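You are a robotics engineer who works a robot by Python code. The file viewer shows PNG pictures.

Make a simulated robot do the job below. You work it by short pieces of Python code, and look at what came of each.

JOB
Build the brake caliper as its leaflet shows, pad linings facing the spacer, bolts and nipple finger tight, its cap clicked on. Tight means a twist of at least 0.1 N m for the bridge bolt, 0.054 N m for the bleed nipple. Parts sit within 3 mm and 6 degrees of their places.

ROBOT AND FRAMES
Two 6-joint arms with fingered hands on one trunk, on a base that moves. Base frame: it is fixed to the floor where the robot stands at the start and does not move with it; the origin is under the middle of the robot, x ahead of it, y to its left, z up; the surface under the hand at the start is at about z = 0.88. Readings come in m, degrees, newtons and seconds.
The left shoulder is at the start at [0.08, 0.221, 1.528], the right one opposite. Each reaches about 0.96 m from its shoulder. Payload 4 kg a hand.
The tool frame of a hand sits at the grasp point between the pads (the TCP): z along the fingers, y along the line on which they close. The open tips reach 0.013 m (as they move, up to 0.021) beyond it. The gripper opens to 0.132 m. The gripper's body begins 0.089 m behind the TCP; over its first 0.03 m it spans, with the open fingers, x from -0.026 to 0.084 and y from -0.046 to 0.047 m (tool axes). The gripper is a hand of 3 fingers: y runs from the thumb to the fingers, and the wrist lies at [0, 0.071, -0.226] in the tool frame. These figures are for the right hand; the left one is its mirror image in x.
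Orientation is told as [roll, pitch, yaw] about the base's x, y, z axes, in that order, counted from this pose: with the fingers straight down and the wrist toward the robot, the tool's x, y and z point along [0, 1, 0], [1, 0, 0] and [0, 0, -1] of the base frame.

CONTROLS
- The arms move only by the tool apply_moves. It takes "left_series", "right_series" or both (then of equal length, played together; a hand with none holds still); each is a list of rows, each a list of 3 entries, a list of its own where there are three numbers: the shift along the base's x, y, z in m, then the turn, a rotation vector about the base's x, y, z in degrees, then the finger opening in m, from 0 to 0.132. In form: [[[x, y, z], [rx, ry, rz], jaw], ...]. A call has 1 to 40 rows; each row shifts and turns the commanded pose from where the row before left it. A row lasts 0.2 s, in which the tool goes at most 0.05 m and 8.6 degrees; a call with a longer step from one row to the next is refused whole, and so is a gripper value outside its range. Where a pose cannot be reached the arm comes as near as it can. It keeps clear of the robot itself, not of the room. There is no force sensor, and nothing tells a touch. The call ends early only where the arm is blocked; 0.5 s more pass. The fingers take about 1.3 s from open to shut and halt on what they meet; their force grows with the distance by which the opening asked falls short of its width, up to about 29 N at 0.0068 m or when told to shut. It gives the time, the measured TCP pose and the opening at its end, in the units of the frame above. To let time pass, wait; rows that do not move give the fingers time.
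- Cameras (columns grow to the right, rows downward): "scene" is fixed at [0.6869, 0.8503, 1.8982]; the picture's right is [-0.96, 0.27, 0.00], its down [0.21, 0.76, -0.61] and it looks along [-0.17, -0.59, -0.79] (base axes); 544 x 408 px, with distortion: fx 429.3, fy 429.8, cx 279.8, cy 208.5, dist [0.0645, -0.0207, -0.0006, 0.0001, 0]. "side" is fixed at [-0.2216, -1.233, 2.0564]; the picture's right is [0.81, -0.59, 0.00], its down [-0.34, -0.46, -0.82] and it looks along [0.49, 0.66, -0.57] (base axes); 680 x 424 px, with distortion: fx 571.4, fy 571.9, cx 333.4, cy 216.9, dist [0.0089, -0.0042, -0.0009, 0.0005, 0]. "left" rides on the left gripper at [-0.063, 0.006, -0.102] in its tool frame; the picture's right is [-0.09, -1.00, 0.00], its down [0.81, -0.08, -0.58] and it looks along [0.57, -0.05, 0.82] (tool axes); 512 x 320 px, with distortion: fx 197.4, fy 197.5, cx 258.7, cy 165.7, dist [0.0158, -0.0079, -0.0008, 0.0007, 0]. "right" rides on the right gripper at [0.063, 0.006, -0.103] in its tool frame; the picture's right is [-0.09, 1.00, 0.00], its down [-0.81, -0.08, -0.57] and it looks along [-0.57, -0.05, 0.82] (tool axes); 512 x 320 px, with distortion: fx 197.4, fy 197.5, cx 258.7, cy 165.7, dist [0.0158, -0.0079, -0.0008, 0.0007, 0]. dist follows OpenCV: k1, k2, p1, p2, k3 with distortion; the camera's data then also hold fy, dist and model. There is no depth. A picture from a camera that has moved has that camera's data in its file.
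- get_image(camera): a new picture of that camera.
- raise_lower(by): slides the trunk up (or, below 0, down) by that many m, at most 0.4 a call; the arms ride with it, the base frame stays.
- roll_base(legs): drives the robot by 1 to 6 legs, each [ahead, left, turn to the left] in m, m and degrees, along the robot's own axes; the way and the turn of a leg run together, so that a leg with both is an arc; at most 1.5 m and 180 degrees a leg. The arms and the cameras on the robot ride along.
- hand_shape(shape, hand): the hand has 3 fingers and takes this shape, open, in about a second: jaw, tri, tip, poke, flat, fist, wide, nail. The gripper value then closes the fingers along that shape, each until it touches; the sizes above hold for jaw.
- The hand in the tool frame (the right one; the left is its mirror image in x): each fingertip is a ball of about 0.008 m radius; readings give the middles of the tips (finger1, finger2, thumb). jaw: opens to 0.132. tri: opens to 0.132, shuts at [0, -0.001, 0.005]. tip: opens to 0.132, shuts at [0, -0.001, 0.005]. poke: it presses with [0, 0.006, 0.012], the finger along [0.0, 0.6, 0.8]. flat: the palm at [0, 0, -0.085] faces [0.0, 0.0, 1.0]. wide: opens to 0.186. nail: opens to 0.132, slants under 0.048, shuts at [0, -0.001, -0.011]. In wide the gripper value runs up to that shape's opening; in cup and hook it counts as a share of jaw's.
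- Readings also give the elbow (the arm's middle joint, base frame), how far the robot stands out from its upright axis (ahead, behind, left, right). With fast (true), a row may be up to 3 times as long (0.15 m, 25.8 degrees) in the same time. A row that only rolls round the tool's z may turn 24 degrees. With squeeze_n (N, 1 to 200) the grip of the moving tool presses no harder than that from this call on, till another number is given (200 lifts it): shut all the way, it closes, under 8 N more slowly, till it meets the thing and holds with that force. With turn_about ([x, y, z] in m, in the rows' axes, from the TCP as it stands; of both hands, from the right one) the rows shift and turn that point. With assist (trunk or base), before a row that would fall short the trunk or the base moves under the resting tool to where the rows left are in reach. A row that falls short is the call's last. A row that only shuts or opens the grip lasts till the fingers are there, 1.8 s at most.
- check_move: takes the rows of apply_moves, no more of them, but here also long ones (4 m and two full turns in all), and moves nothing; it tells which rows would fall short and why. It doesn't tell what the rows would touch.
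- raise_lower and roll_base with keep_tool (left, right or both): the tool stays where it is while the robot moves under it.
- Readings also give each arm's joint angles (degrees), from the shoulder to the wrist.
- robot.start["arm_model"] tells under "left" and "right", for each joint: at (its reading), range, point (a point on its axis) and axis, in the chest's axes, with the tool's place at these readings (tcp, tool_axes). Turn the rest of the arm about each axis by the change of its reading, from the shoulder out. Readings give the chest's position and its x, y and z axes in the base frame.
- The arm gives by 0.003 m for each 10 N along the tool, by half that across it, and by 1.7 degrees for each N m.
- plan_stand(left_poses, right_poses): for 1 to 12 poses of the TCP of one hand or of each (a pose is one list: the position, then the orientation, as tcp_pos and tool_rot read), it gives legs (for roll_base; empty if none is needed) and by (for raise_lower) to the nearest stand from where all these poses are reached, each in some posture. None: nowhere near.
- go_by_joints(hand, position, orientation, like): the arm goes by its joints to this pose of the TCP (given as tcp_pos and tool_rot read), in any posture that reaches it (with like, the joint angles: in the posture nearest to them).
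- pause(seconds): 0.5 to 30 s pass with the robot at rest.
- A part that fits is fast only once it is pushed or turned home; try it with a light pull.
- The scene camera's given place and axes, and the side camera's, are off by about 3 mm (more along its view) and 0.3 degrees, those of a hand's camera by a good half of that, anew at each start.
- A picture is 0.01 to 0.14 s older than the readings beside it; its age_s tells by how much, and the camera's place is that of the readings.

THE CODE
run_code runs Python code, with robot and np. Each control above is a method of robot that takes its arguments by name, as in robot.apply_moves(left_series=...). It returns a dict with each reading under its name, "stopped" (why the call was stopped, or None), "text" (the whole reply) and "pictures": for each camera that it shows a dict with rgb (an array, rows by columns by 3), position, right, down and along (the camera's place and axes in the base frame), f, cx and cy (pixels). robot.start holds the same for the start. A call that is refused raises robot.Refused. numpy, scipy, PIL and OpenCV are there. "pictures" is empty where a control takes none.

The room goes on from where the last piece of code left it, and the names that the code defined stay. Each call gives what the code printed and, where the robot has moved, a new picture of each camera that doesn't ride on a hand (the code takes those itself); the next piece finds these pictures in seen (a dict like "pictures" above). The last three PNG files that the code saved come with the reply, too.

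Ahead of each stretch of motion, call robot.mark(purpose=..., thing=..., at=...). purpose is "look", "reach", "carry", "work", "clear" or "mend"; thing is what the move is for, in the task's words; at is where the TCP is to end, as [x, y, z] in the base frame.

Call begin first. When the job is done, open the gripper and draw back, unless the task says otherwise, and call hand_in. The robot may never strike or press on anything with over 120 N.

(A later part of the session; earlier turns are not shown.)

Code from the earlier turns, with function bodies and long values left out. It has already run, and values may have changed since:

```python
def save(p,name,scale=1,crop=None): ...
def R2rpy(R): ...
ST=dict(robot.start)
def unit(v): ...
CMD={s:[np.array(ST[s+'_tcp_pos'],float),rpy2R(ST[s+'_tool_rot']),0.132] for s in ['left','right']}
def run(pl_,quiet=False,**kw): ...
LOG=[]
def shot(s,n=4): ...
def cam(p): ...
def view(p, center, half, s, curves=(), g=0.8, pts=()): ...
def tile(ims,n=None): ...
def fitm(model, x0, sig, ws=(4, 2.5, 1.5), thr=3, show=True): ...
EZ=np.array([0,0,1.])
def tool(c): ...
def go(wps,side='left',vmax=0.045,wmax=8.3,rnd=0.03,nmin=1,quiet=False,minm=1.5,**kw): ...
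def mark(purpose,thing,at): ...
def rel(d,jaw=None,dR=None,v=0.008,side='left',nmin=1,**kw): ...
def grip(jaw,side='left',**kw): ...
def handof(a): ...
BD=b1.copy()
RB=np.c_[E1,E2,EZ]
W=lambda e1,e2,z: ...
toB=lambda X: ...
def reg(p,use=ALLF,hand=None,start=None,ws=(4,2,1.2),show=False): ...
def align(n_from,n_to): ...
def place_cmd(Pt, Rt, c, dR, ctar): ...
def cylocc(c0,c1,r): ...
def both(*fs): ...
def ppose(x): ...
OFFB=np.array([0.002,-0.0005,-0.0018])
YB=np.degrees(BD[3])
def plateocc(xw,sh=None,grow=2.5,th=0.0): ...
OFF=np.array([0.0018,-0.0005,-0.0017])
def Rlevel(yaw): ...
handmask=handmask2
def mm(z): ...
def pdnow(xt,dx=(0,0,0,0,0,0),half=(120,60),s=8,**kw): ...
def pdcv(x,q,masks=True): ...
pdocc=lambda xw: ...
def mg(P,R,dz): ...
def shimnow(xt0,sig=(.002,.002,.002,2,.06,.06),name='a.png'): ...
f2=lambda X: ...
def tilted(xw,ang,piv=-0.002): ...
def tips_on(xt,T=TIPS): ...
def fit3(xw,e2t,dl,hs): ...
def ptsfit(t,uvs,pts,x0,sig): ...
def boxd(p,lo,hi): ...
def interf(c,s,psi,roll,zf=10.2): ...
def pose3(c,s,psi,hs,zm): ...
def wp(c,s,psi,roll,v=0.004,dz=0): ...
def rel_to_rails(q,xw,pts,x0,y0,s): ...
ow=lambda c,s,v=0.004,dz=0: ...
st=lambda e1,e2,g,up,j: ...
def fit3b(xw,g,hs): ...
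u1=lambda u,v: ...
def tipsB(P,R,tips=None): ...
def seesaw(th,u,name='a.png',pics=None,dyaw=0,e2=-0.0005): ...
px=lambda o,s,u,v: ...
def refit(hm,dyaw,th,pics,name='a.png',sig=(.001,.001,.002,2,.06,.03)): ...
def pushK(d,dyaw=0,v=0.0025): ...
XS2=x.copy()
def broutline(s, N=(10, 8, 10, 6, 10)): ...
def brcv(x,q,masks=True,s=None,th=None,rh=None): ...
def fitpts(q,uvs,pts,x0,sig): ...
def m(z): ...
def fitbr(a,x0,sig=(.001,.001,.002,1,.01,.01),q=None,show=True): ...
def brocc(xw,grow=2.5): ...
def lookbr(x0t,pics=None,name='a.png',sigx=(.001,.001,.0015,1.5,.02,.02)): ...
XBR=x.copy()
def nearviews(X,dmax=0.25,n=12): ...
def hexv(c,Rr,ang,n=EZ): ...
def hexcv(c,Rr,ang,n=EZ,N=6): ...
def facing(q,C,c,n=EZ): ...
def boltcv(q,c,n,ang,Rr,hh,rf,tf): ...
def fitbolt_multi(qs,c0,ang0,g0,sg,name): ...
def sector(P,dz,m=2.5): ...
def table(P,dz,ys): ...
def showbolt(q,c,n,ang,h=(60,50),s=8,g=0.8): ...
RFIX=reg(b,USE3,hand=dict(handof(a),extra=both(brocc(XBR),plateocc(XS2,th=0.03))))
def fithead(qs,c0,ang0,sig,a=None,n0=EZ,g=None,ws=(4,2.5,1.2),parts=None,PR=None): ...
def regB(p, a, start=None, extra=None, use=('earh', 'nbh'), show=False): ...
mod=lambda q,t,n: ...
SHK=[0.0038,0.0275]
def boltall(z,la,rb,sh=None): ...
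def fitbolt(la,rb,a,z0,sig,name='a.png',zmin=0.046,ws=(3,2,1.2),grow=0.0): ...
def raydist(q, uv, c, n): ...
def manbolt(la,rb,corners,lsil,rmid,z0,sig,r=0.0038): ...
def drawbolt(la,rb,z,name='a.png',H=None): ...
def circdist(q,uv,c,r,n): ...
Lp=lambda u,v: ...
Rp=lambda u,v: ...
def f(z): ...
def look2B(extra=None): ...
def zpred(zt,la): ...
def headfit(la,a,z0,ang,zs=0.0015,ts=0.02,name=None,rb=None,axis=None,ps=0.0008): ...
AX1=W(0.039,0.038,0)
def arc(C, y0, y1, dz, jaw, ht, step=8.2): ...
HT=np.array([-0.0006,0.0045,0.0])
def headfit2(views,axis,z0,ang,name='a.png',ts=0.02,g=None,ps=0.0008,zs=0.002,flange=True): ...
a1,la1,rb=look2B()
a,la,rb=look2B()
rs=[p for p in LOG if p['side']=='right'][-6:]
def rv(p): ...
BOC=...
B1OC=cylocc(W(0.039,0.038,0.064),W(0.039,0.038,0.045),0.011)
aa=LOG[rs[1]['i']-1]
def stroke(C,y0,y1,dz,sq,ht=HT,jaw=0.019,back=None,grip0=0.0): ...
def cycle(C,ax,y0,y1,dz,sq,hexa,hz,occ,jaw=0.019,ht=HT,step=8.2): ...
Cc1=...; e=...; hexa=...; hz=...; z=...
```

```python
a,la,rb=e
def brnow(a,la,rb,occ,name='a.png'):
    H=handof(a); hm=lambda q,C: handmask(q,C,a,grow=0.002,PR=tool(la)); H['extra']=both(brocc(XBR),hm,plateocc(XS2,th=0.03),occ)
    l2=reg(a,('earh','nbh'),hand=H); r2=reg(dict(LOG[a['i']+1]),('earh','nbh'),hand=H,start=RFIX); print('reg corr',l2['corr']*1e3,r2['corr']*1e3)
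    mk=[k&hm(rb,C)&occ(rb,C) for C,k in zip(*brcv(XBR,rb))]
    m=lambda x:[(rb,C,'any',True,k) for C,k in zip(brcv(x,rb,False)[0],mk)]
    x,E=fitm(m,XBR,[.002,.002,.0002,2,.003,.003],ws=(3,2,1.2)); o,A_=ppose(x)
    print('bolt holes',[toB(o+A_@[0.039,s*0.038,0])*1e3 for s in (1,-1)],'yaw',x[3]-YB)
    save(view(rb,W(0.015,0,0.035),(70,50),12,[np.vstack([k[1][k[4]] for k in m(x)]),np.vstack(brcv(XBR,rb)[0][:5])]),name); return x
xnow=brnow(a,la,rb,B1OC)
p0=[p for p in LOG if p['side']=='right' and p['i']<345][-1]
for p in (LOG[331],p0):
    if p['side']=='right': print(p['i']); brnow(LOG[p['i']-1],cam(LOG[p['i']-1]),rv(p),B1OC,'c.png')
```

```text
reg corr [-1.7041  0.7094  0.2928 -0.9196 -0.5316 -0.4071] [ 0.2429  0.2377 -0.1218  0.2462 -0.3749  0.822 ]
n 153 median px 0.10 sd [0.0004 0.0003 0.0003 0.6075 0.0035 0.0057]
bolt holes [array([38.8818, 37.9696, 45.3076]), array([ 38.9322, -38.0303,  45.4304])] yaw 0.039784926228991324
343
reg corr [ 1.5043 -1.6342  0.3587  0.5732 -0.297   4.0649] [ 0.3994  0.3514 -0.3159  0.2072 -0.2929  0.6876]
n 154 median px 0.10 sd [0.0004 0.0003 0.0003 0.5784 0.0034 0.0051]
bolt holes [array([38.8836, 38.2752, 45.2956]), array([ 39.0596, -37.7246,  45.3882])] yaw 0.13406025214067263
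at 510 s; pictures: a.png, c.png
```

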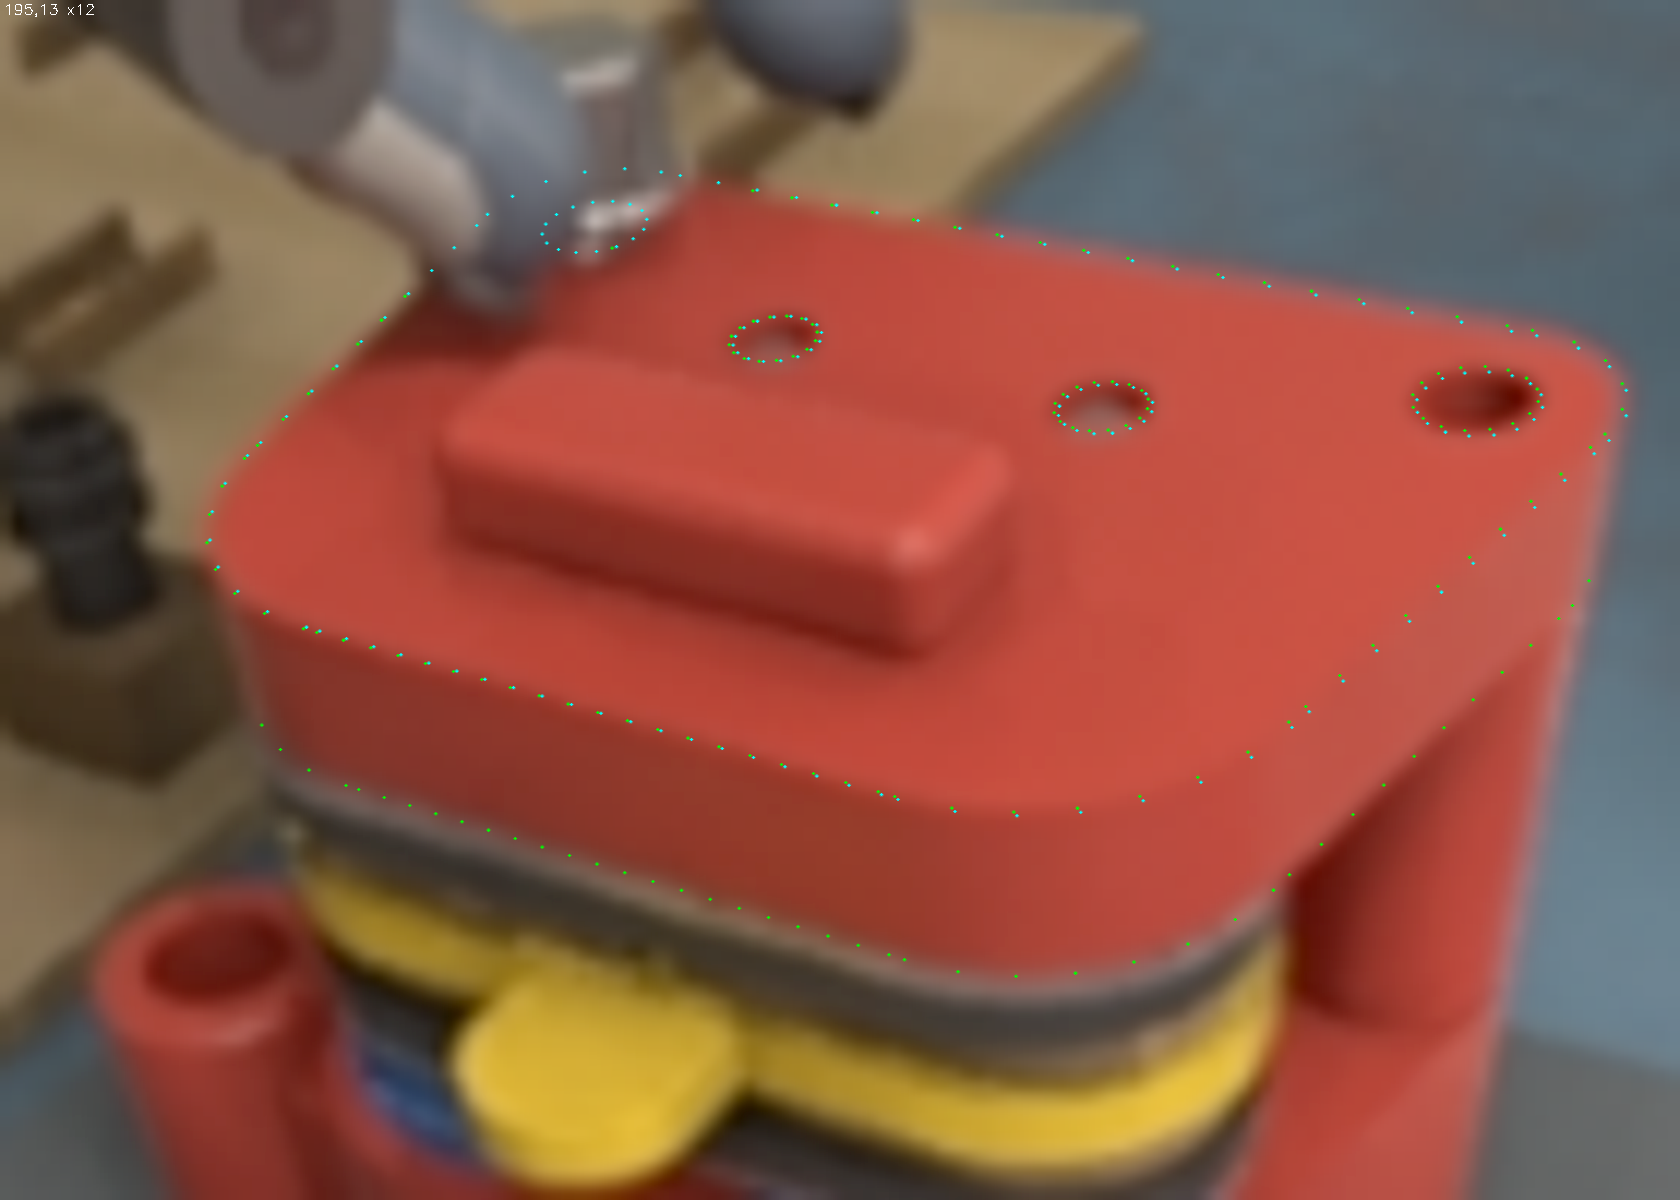

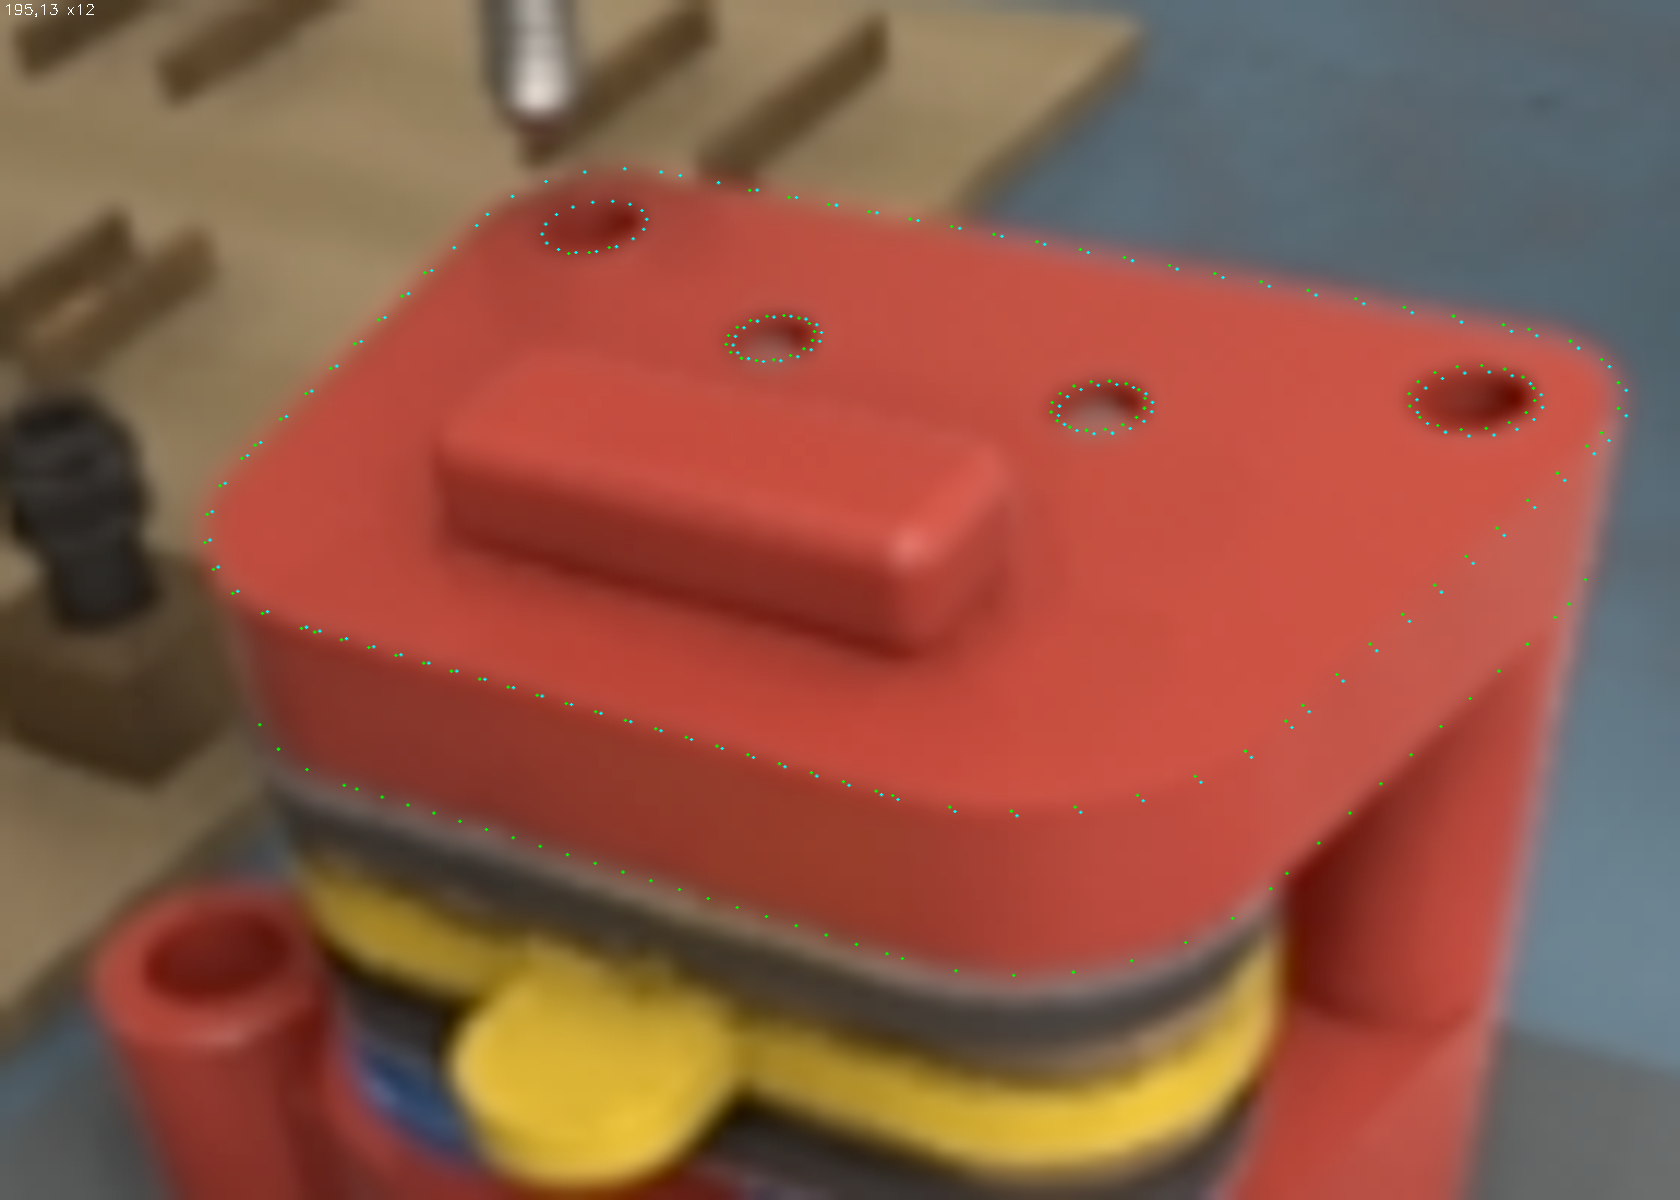

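```python
XBR=xnow.copy(); oB,AB=ppose(XBR); HP=oB+AB@[0.039,0.038,0]; HM=oB+AB@[0.039,-0.038,0]
B1STATE=dict(hexa=hexa,hz=hz,C=Cc1.copy())
BT2=np.array([0.6215,0.2075,0.9155]); Rg=Rlevel(-141)
Pg=BT2-Rg@np.array([-0.0003,0.0045,0.0033])+OFF
P0,R_,j=CMD['left']
mark('reach','second bridge bolt',Pg)
go([(P0+[0,0,0.022],R_,0.022,0.012),(np.array([0.627,0.10,1.0]),Rlevel(-160),0.024,0.04),(Pg+[0,-0.005,0.05],Rg,0.024,0.04),(Pg+[0,0,0.018],Rg,0.024,0.02)],rnd=0.015)
a=shot('left',8); q=cam(a); P,R=tool(q)
z,M=fithead([q],BT2,9,[.002,.002,.0004,.01,.01,3],a); print(z,R.T@(z[:3]-P))
save(view(q,z[:3]-[0,0,0.004],(45,40),12,[np.vstack([k[1][k[4]] for k in M])]),'a.png')
```

```text
left pos [0.6267 0.2121 0.9389] rot [0.0, -0.1, -141.2] err mm [-0.3  2.5  3.8] deg [-0.1  0.1 -0.2] open 0.0232 q [-7.1, 8.1, 0.0, 84.1, -30.6, -65.2, -127.6] t 513.4
n 43 median px 0.18 sd [0.0003 0.0003 0.0008 0.0188 0.0228 3.998 ]
[ 0.6206  0.2078  0.9155  0.     -0.0043  7.7487] [-0.0014  0.0073  0.0242]
at 513 s; pictures: scene, side, a.png
```

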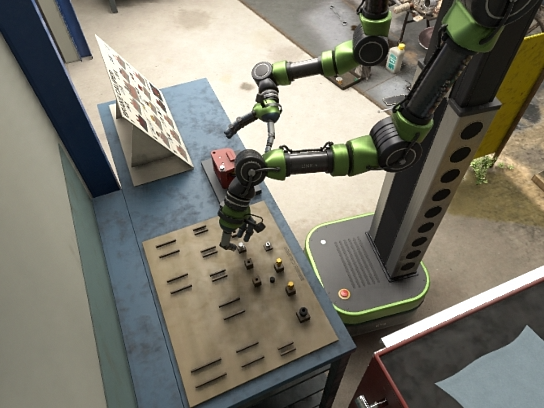

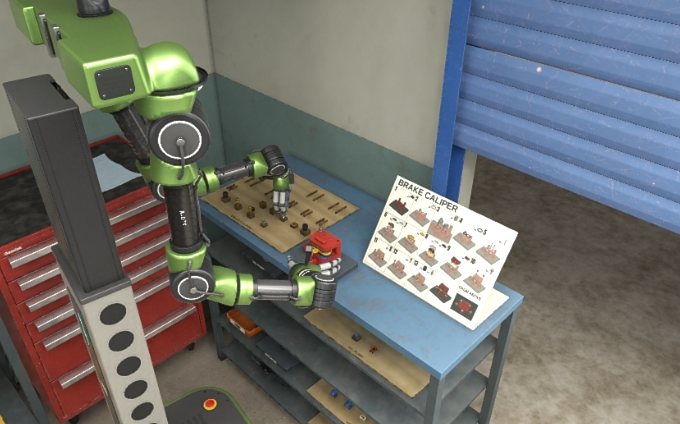

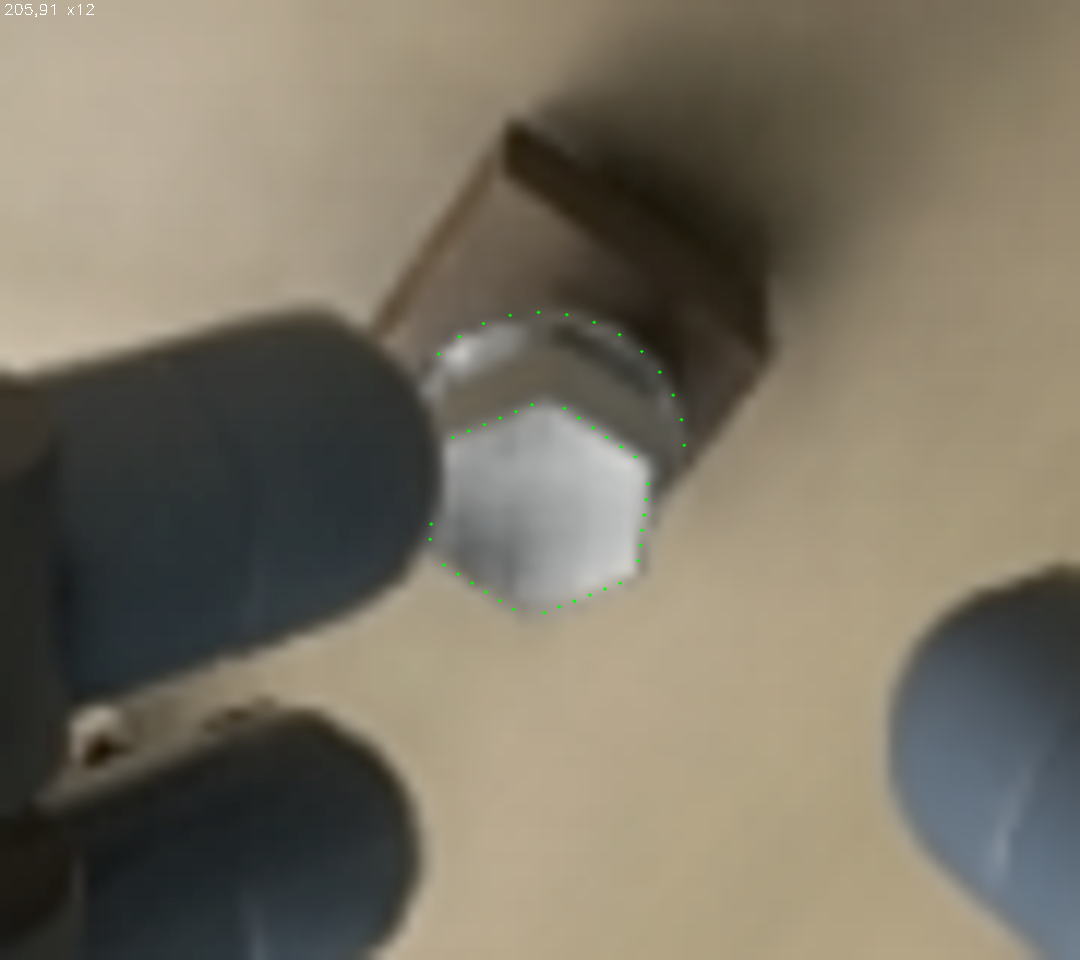

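```python
d=R@np.array([-0.0006,0.0026,0.0198]); P0=CMD['left'][0]
go([(P0+d*[1,1,0]+[0,0,-0.007],Rg,0.024,0.008),(P0+d,Rg,0.024,0.008)],rnd=0.003)
a=shot('left',8); q=cam(a); P,R=tool(q)
for zs in (0.0004,0.004):
    z,M=fithead([q],P+R@[0,0.0045,0.0033],8.5,[.002,.002,zs,.003,.003,3],a); print(z,'in tool',R.T@(z[:3]-P))
save(view(q,z[:3]-[0,0,0.004],(45,40),12,[np.vstack([k[1][k[4]] for k in M])]),'a.png')
```

```text
left pos [0.6251 0.2105 0.9193] rot [0.1, 0.0, -141.3] err mm [0.5 2.1 4. ] deg [-0.1 -0.1 -0.3] open 0.0232 q [-7.3, 8.0, 0.0, 80.8, -31.5, -62.3, -125.5] t 514.6
n 51 median px 0.14 sd [0.0003 0.0004 0.0008 0.006  0.0067 3.1216]
[ 0.6207  0.2078  0.9163 -0.0002 -0.0009  7.9503] in tool [-0.0007  0.0048  0.0034]
n 51 median px 0.14 sd [0.0005 0.0006 0.0015 0.006  0.0066 3.044 ]
[ 0.6209  0.2076  0.9158 -0.0002 -0.0008  7.8686] in tool [-0.0005  0.0048  0.0039]
at 515 s; pictures: scene, side, a.png
```

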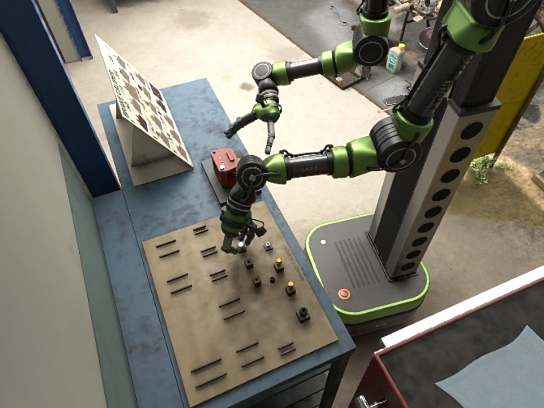

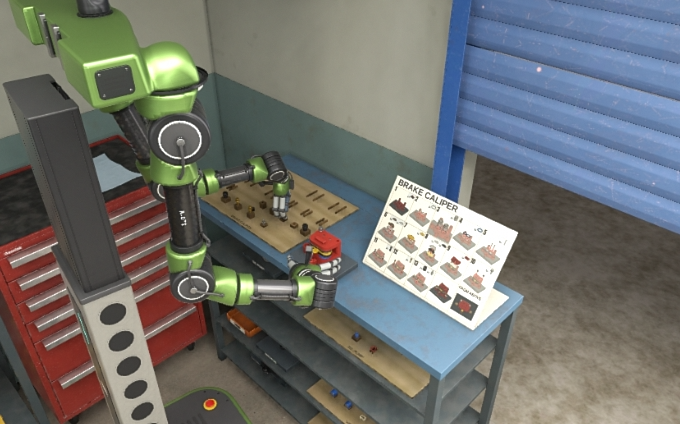

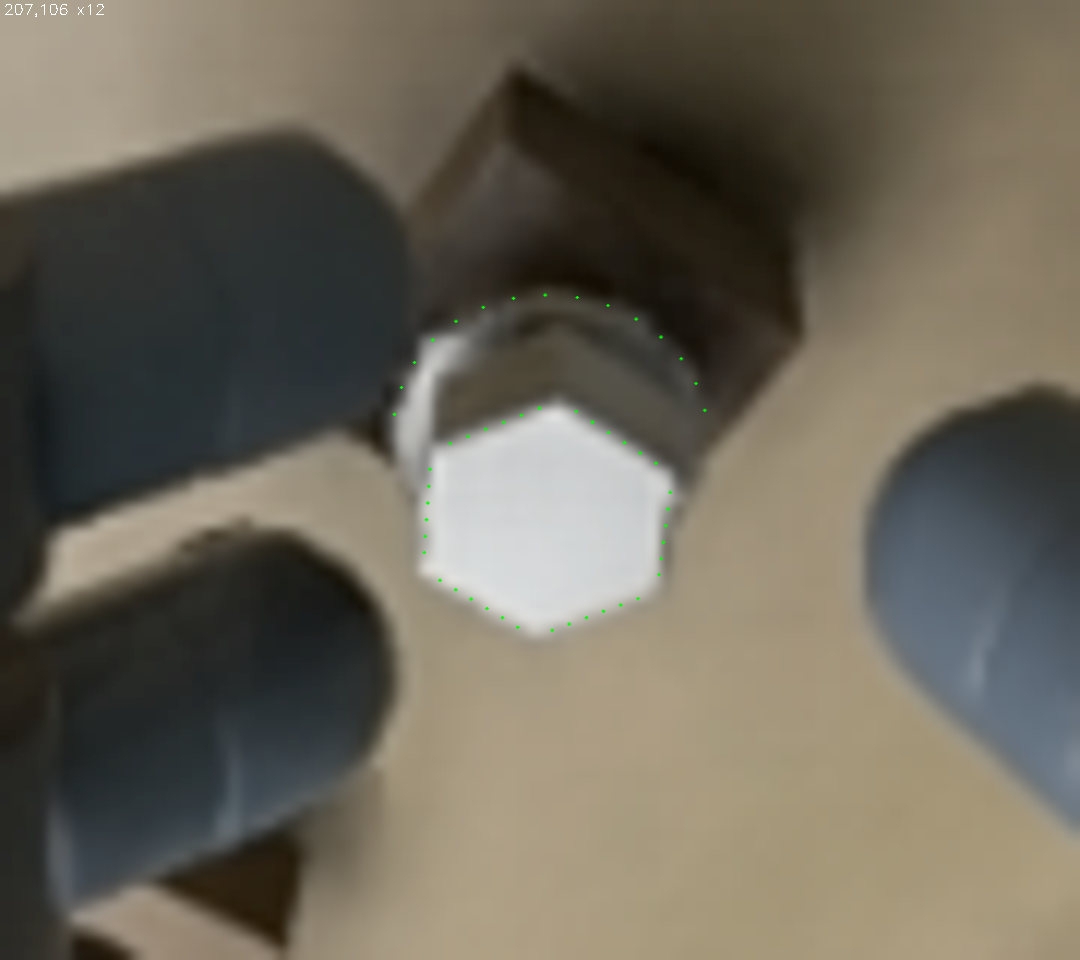

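```python
rel(Rg@np.array([-0.0004,0.0,0.001]),v=0.002,quiet=True)
grip(0.0,squeeze_n=12)
ht=np.array([-0.0004,0.0045,0.0025]); Rs=Rlevel(-100); Pt=HM+[0,0,0.0325]-Rs@ht; print(mg(Pt,Rs,0))
mark('carry','second bridge bolt',Pt-[0,0,0.018])
P0=CMD['left'][0]
go([(P0+[0,0,0.02],Rg,0,0.008),(np.array([0.645,0.14,1.0]),Rlevel(-135),0,0.04),(W(0.064,0.03,0.09),Rlevel(-118),0,0.04),(Pt+OFFB+[0.002,0.006,0.006],Rs,0,0.03),(Pt+OFFB,Rs,0,0.012)],rnd=0.015,minm=0.8)
a,la,rb=look2B(B1OC); P,R=tool(la); print(a['tips'])
zt=(ht,np.array([0,0,-1.]),8+141); zb=zpred(zt,la); print(toB(zb[:3])*1e3); drawbolt(la,rb,zb,H=HM)
```

```text
opening 0.0001 [[-0.0123, 0.0097, 0.0069], [0.0111, 0.011, 0.0063], [0.0, -0.009, 0.0042]] [0.6233, 0.2113, 0.9183] t 516.5
(np.float64(11.0), [-38, 41, 0, 44, -36, -104, -65])
left pos [ 0.6337 -0.0909  1.0109] rot [-0.1, -0.2, -99.8] err mm [-1.4  0.8  2.7] deg [-0.2  0.1  0.2] open 0.0 q [-38.3, 40.7, 0.0, 46.0, -35.6, -105.1, -65.2] t 520.0
[[-0.0121, 0.0094, 0.005], [0.0124, 0.0104, 0.0054], [0.0, -0.009, 0.0042]]
[ 39.0682 -37.4336  79.3763]
at 520 s; pictures: scene, side, a.png
```

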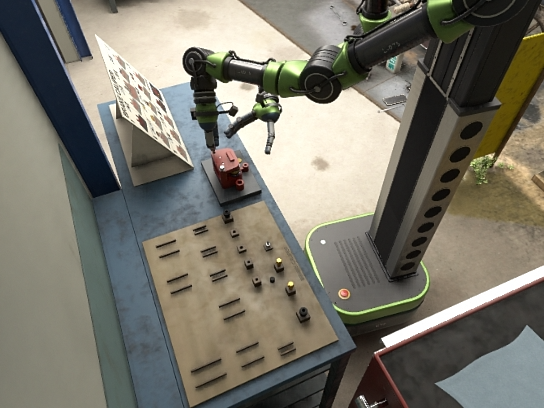

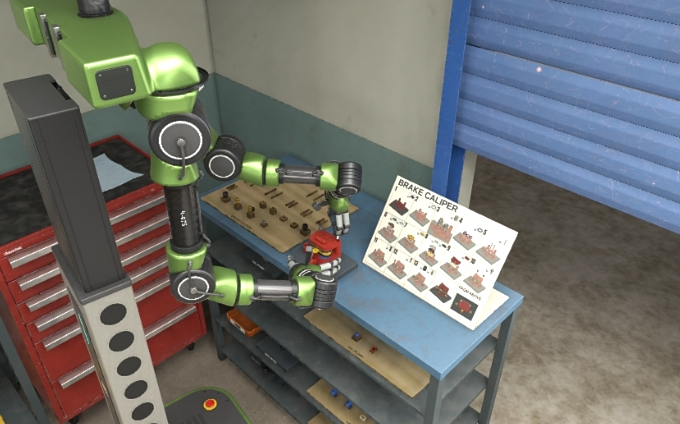

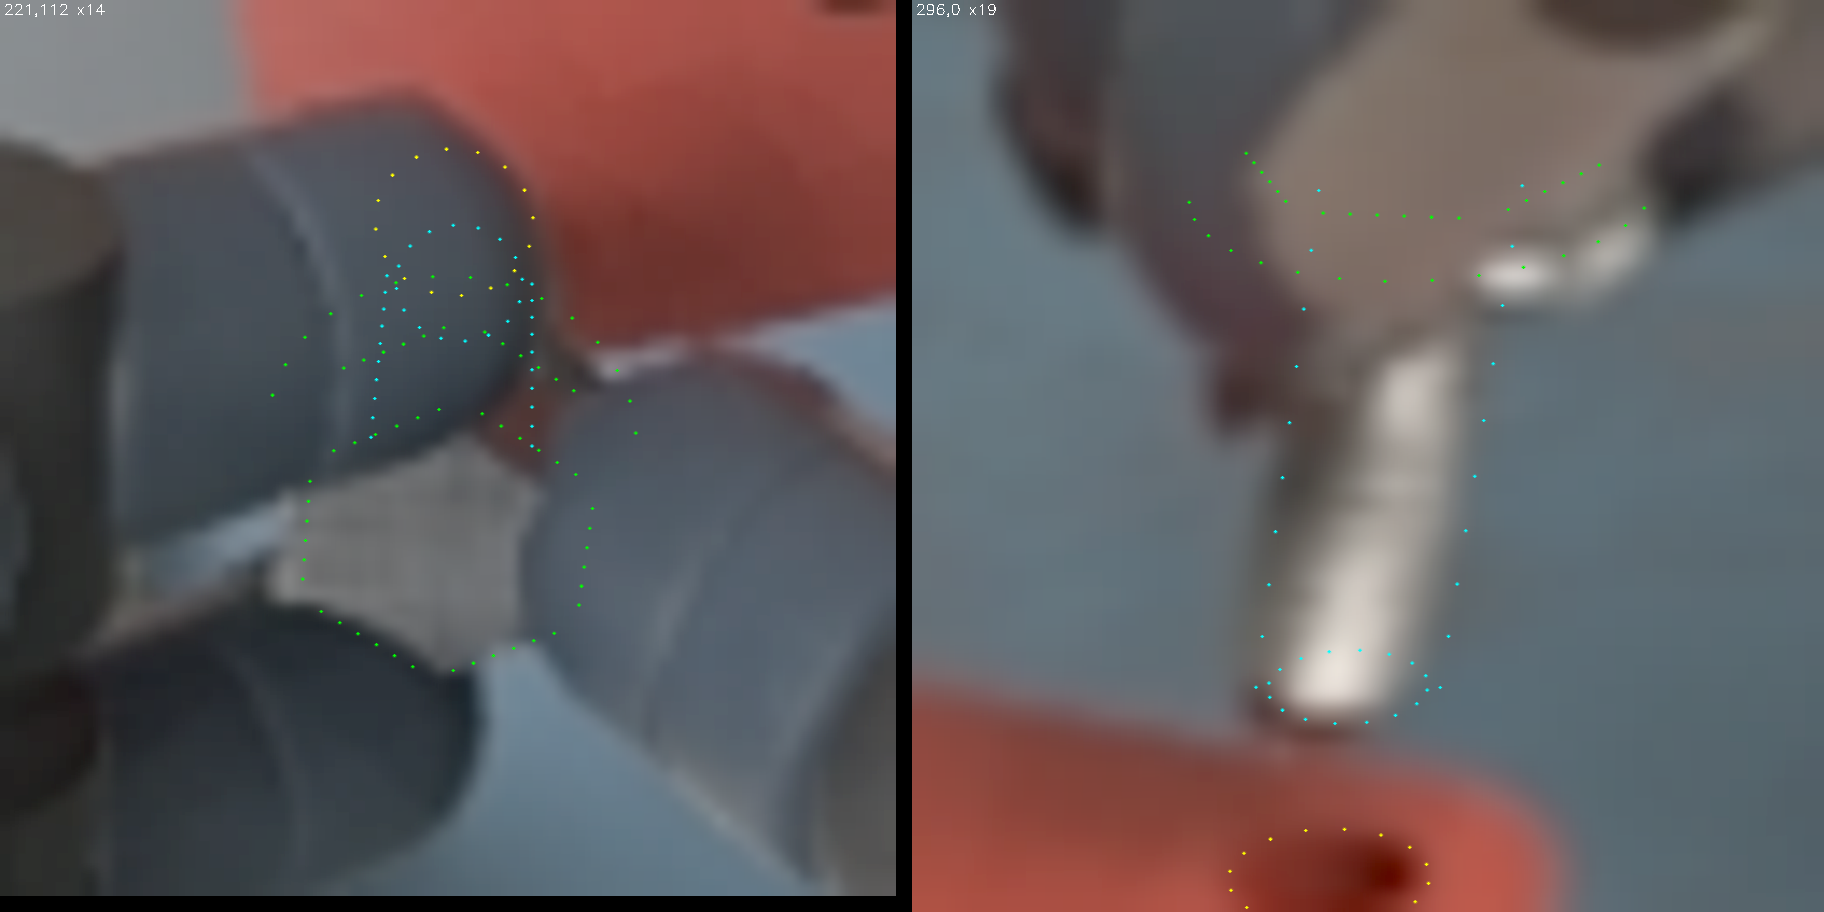

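```python
hd=np.array([-0.0002,0.0057,0.0027]); tp=np.array([-0.0002,0.0030,0.0290]); zt=(hd,unit(hd-tp),7+141)
n=R@zt[1]; tip=P+R@tp
Pn,Rn=place_cmd(P,R,tip,align(n,EZ),HM+[0,0,0.002]); print(mg(Pn,Rn,0))
go([(Pn,Rn,0,0.004)],minm=0.5,wmax=3)
a,la,rb=look2B(B1OC); zb=zpred(zt,la); print(a['tips'],toB(zb[:3])*1e3,toB(zb[:3]-unit([zb[3],zb[4],1])*SHK[1])*1e3); drawbolt(la,rb,zb,H=HM)
```

```text
(np.float64(13.1), [-36, 39, 0, 48, -31, -102, -66])
left pos [ 0.6362 -0.0894  1.0069] rot [-0.1, -5.6, -99.9] err mm [1.1 1.4 4.5] deg [-0.   0.1  0.1] open 0.0 q [-36.4, 38.3, 0.0, 50.3, -31.3, -103.5, -67.0] t 521.4
[[-0.0121, 0.0094, 0.005], [0.0124, 0.0104, 0.0054], [0.0, -0.009, 0.0042]] [ 40.0909 -38.0908  74.78  ] [ 40.1487 -38.0009  48.3259]
at 521 s; pictures: scene, side, a.png
```

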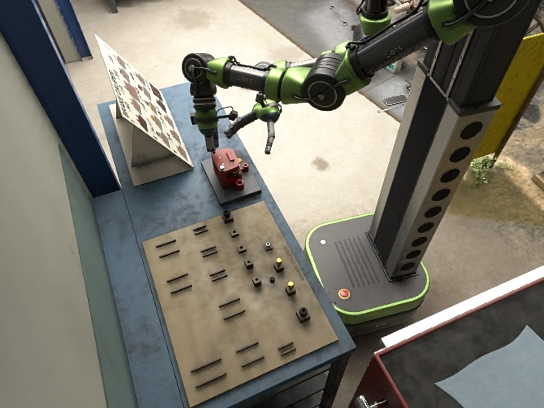

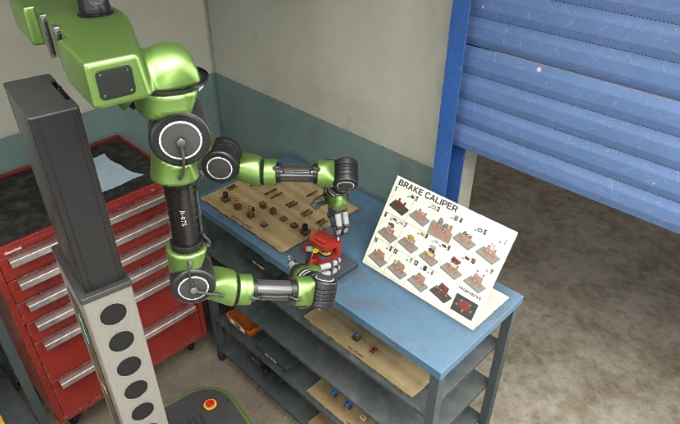

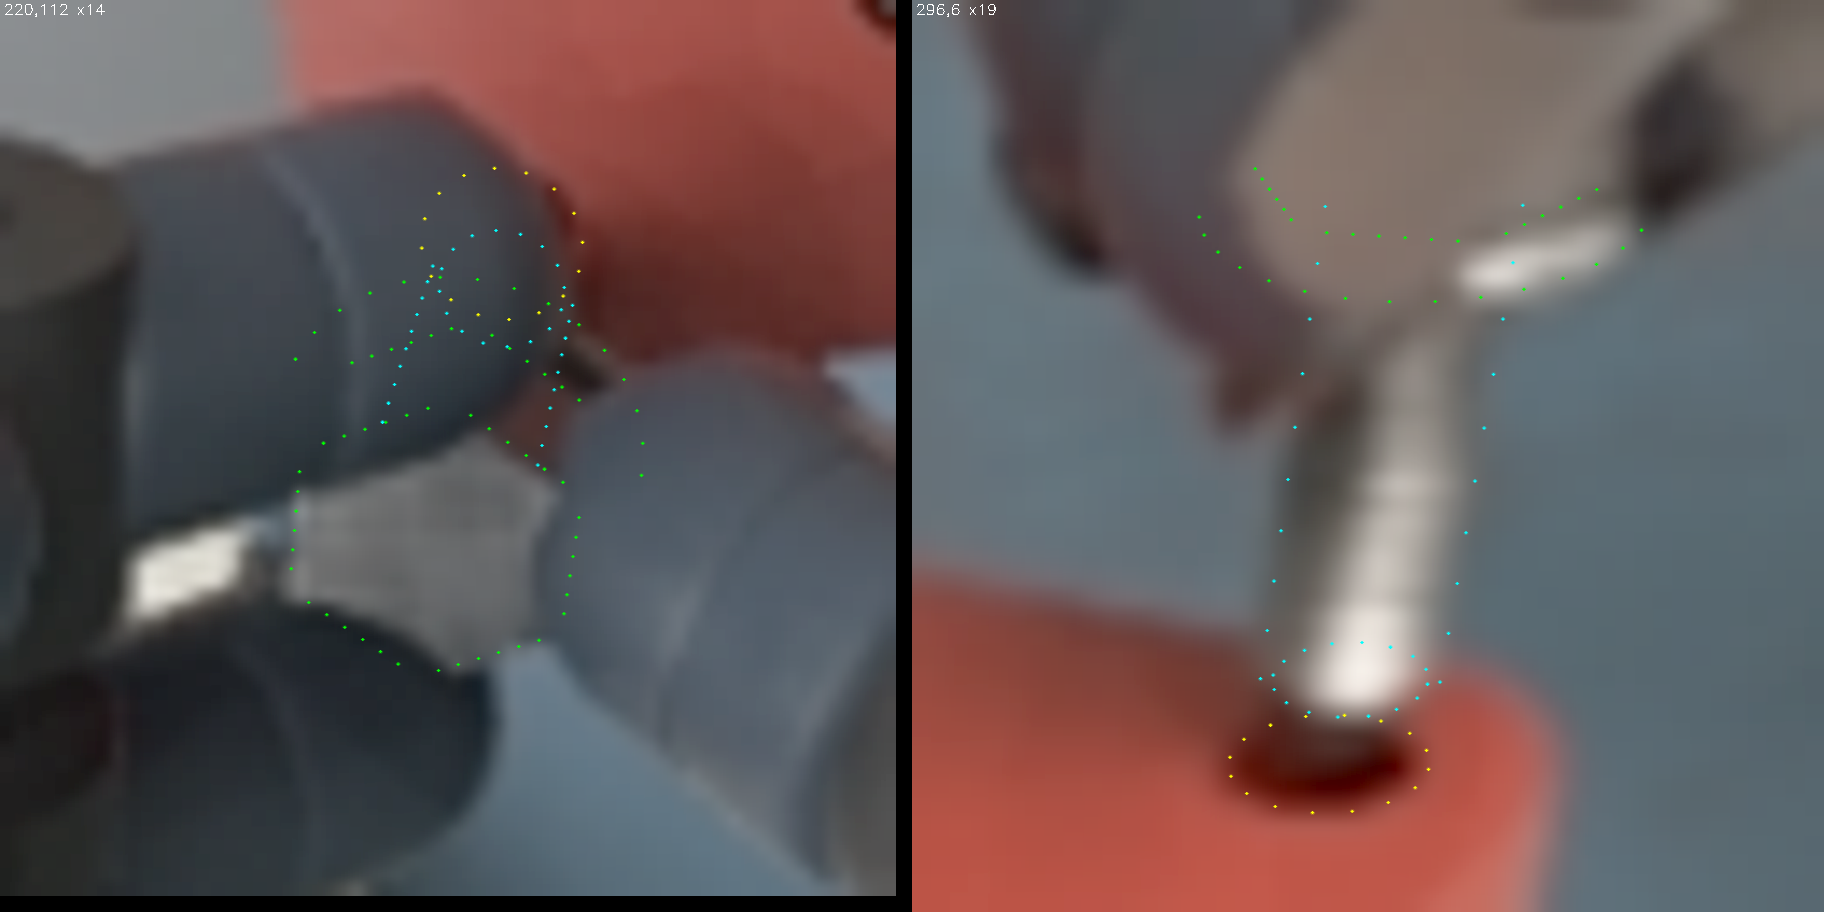

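```python
P0,R_,j=CMD['left']; d=RB@np.array([-0.0008,-0.0002,0])
go([(P0+d+[0,0,-0.0006],R_,0,0.002),(P0+d+[0,0,-0.007],R_,0,0.0025)],rnd=0.0005,minm=0.5)
a,la,rb=look2B(BOC); zb=zpred(zt,la); print(a['tips'],toB(zb[:3])*1e3,toB(zb[:3]-unit([zb[3],zb[4],1])*SHK[1])*1e3); drawbolt(la,rb,zb,H=HM)
```

```text
left pos [ 0.6328 -0.0882  0.9999] rot [-0.2, -5.6, -99.8] err mm [-1.6  3.   4.5] deg [0.  0.2 0.2] open 0.0 q [-36.4, 38.2, 0.0, 49.3, -31.2, -102.6, -66.3] t 522.5
[[-0.0121, 0.0094, 0.005], [0.0121, 0.0088, 0.005], [0.0, -0.009, 0.0042]] [ 38.4688 -37.4209  67.4539] [ 38.5449 -37.3284  41.    ]
at 523 s; pictures: scene, side, a.png
```

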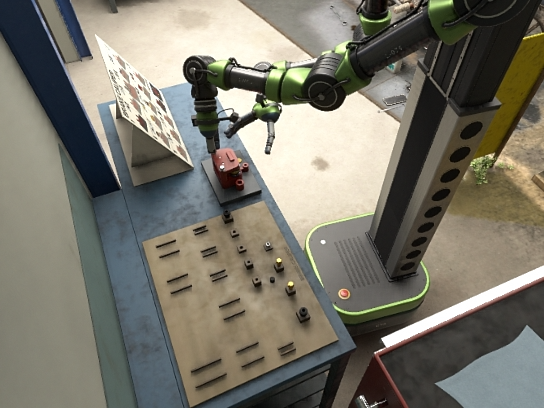

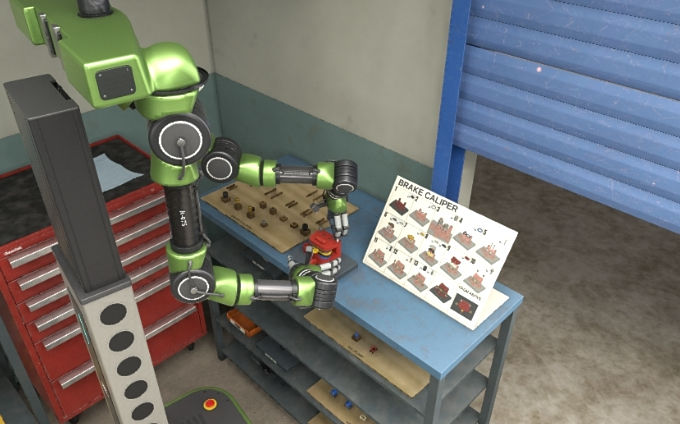

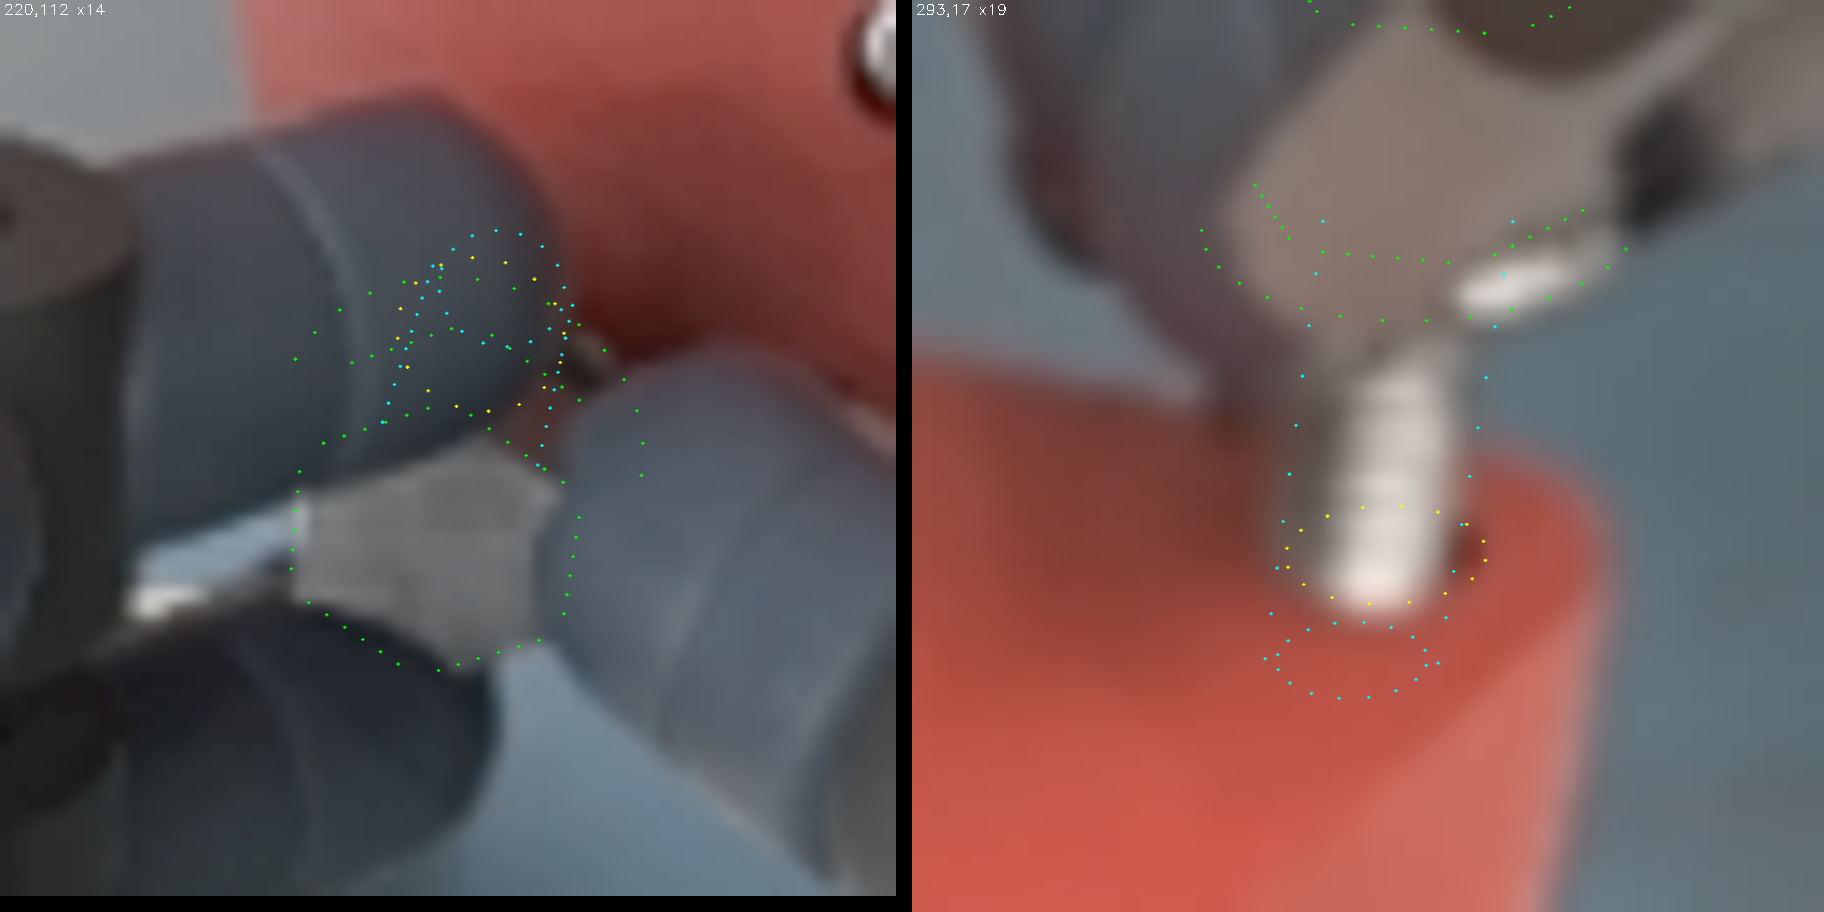

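```python
P0,R_,j=CMD['left']; d=RB@np.array([0.0003,-0.0007,0])
go([(P0+d+[0,0,-0.0084],R_,0,0.003)],minm=0.5)
a,la,rb=look2B(BOC); zb=zpred(zt,la); print(a['tips'],toB(zb[:3])*1e3); offv=CMD['left'][0]-tool(la)[0]; print(offv*1e3)
AX2=W(0.039,-0.038,0); mark('work','second bridge bolt',HM+[0,0,0.018])
grip(0.019)
Cc2=W(0.039,-0.038,0.0632)+offv+[0,0,0.0005]; Y0,Y1=-87,-205
print([mg(Cc2-Rlevel(y)@HT,Rlevel(y),0) for y in (Y0,Y1)])
go([(Cc2-Rlevel(Y0)@HT,Rlevel(Y0),0.019,0.004)],minm=0.3,wmax=6)
a,la,rb=look2B(BOC); P,R=tool(la); print(toB(P)*1e3)
zb=headfit(la,a,0.0605,46,axis=AX2,ps=0.0003,ts=0.005); drawbolt(la,rb,zb,H=HM)
```

```text
left pos [ 0.6343 -0.0912  0.9932] rot [0.0, -5.6, -99.8] err mm [-0.5  0.6  6.2] deg [-0.  -0.   0.2] open 0.0 q [-36.5, 38.8, 0.0, 46.8, -31.0, -101.0, -65.3] t 523.7
[[-0.0121, 0.0094, 0.005], [0.0121, 0.0088, 0.005], [0.0, -0.009, 0.0042]] [ 38.4733 -38.2093  59.9843]
[ 2.0236 -1.8323 -4.7715]
opening 0.0238 [[-0.0121, 0.018, 0.0052], [0.0116, 0.0181, 0.0049], [0.0005, -0.0225, 0.0037]] [0.6347, -0.0914, 0.9913] t 525.3
[(np.float64(12.9), [-37, 49, 0, 27, -30, -102, -49]), (np.float64(2.3), [-33, 22, 0, 72, -6, -55, -170])]
left pos [ 0.6349 -0.0917  0.9925] rot [-0.1, 0.3, -87.0] err mm [0.5 1.1 4. ] deg [0.3 0.1 0. ] open 0.0198 q [-37.6, 47.7, 0.0, 29.2, -30.3, -103.6, -49.5] t 526.7
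[ 41.5481 -34.4982  62.1922]
n 47 median px 0.10 sd [0.0005 0.0002 0.0009 0.0343 0.0107 3.7439]
head [ 38.9825 -37.9628  60.3604] tilt [-2.7356  0.3294] hex 49.4 in tool [-2.2243  3.6988  1.8201]
at 527 s; pictures: scene, side, a.png
```

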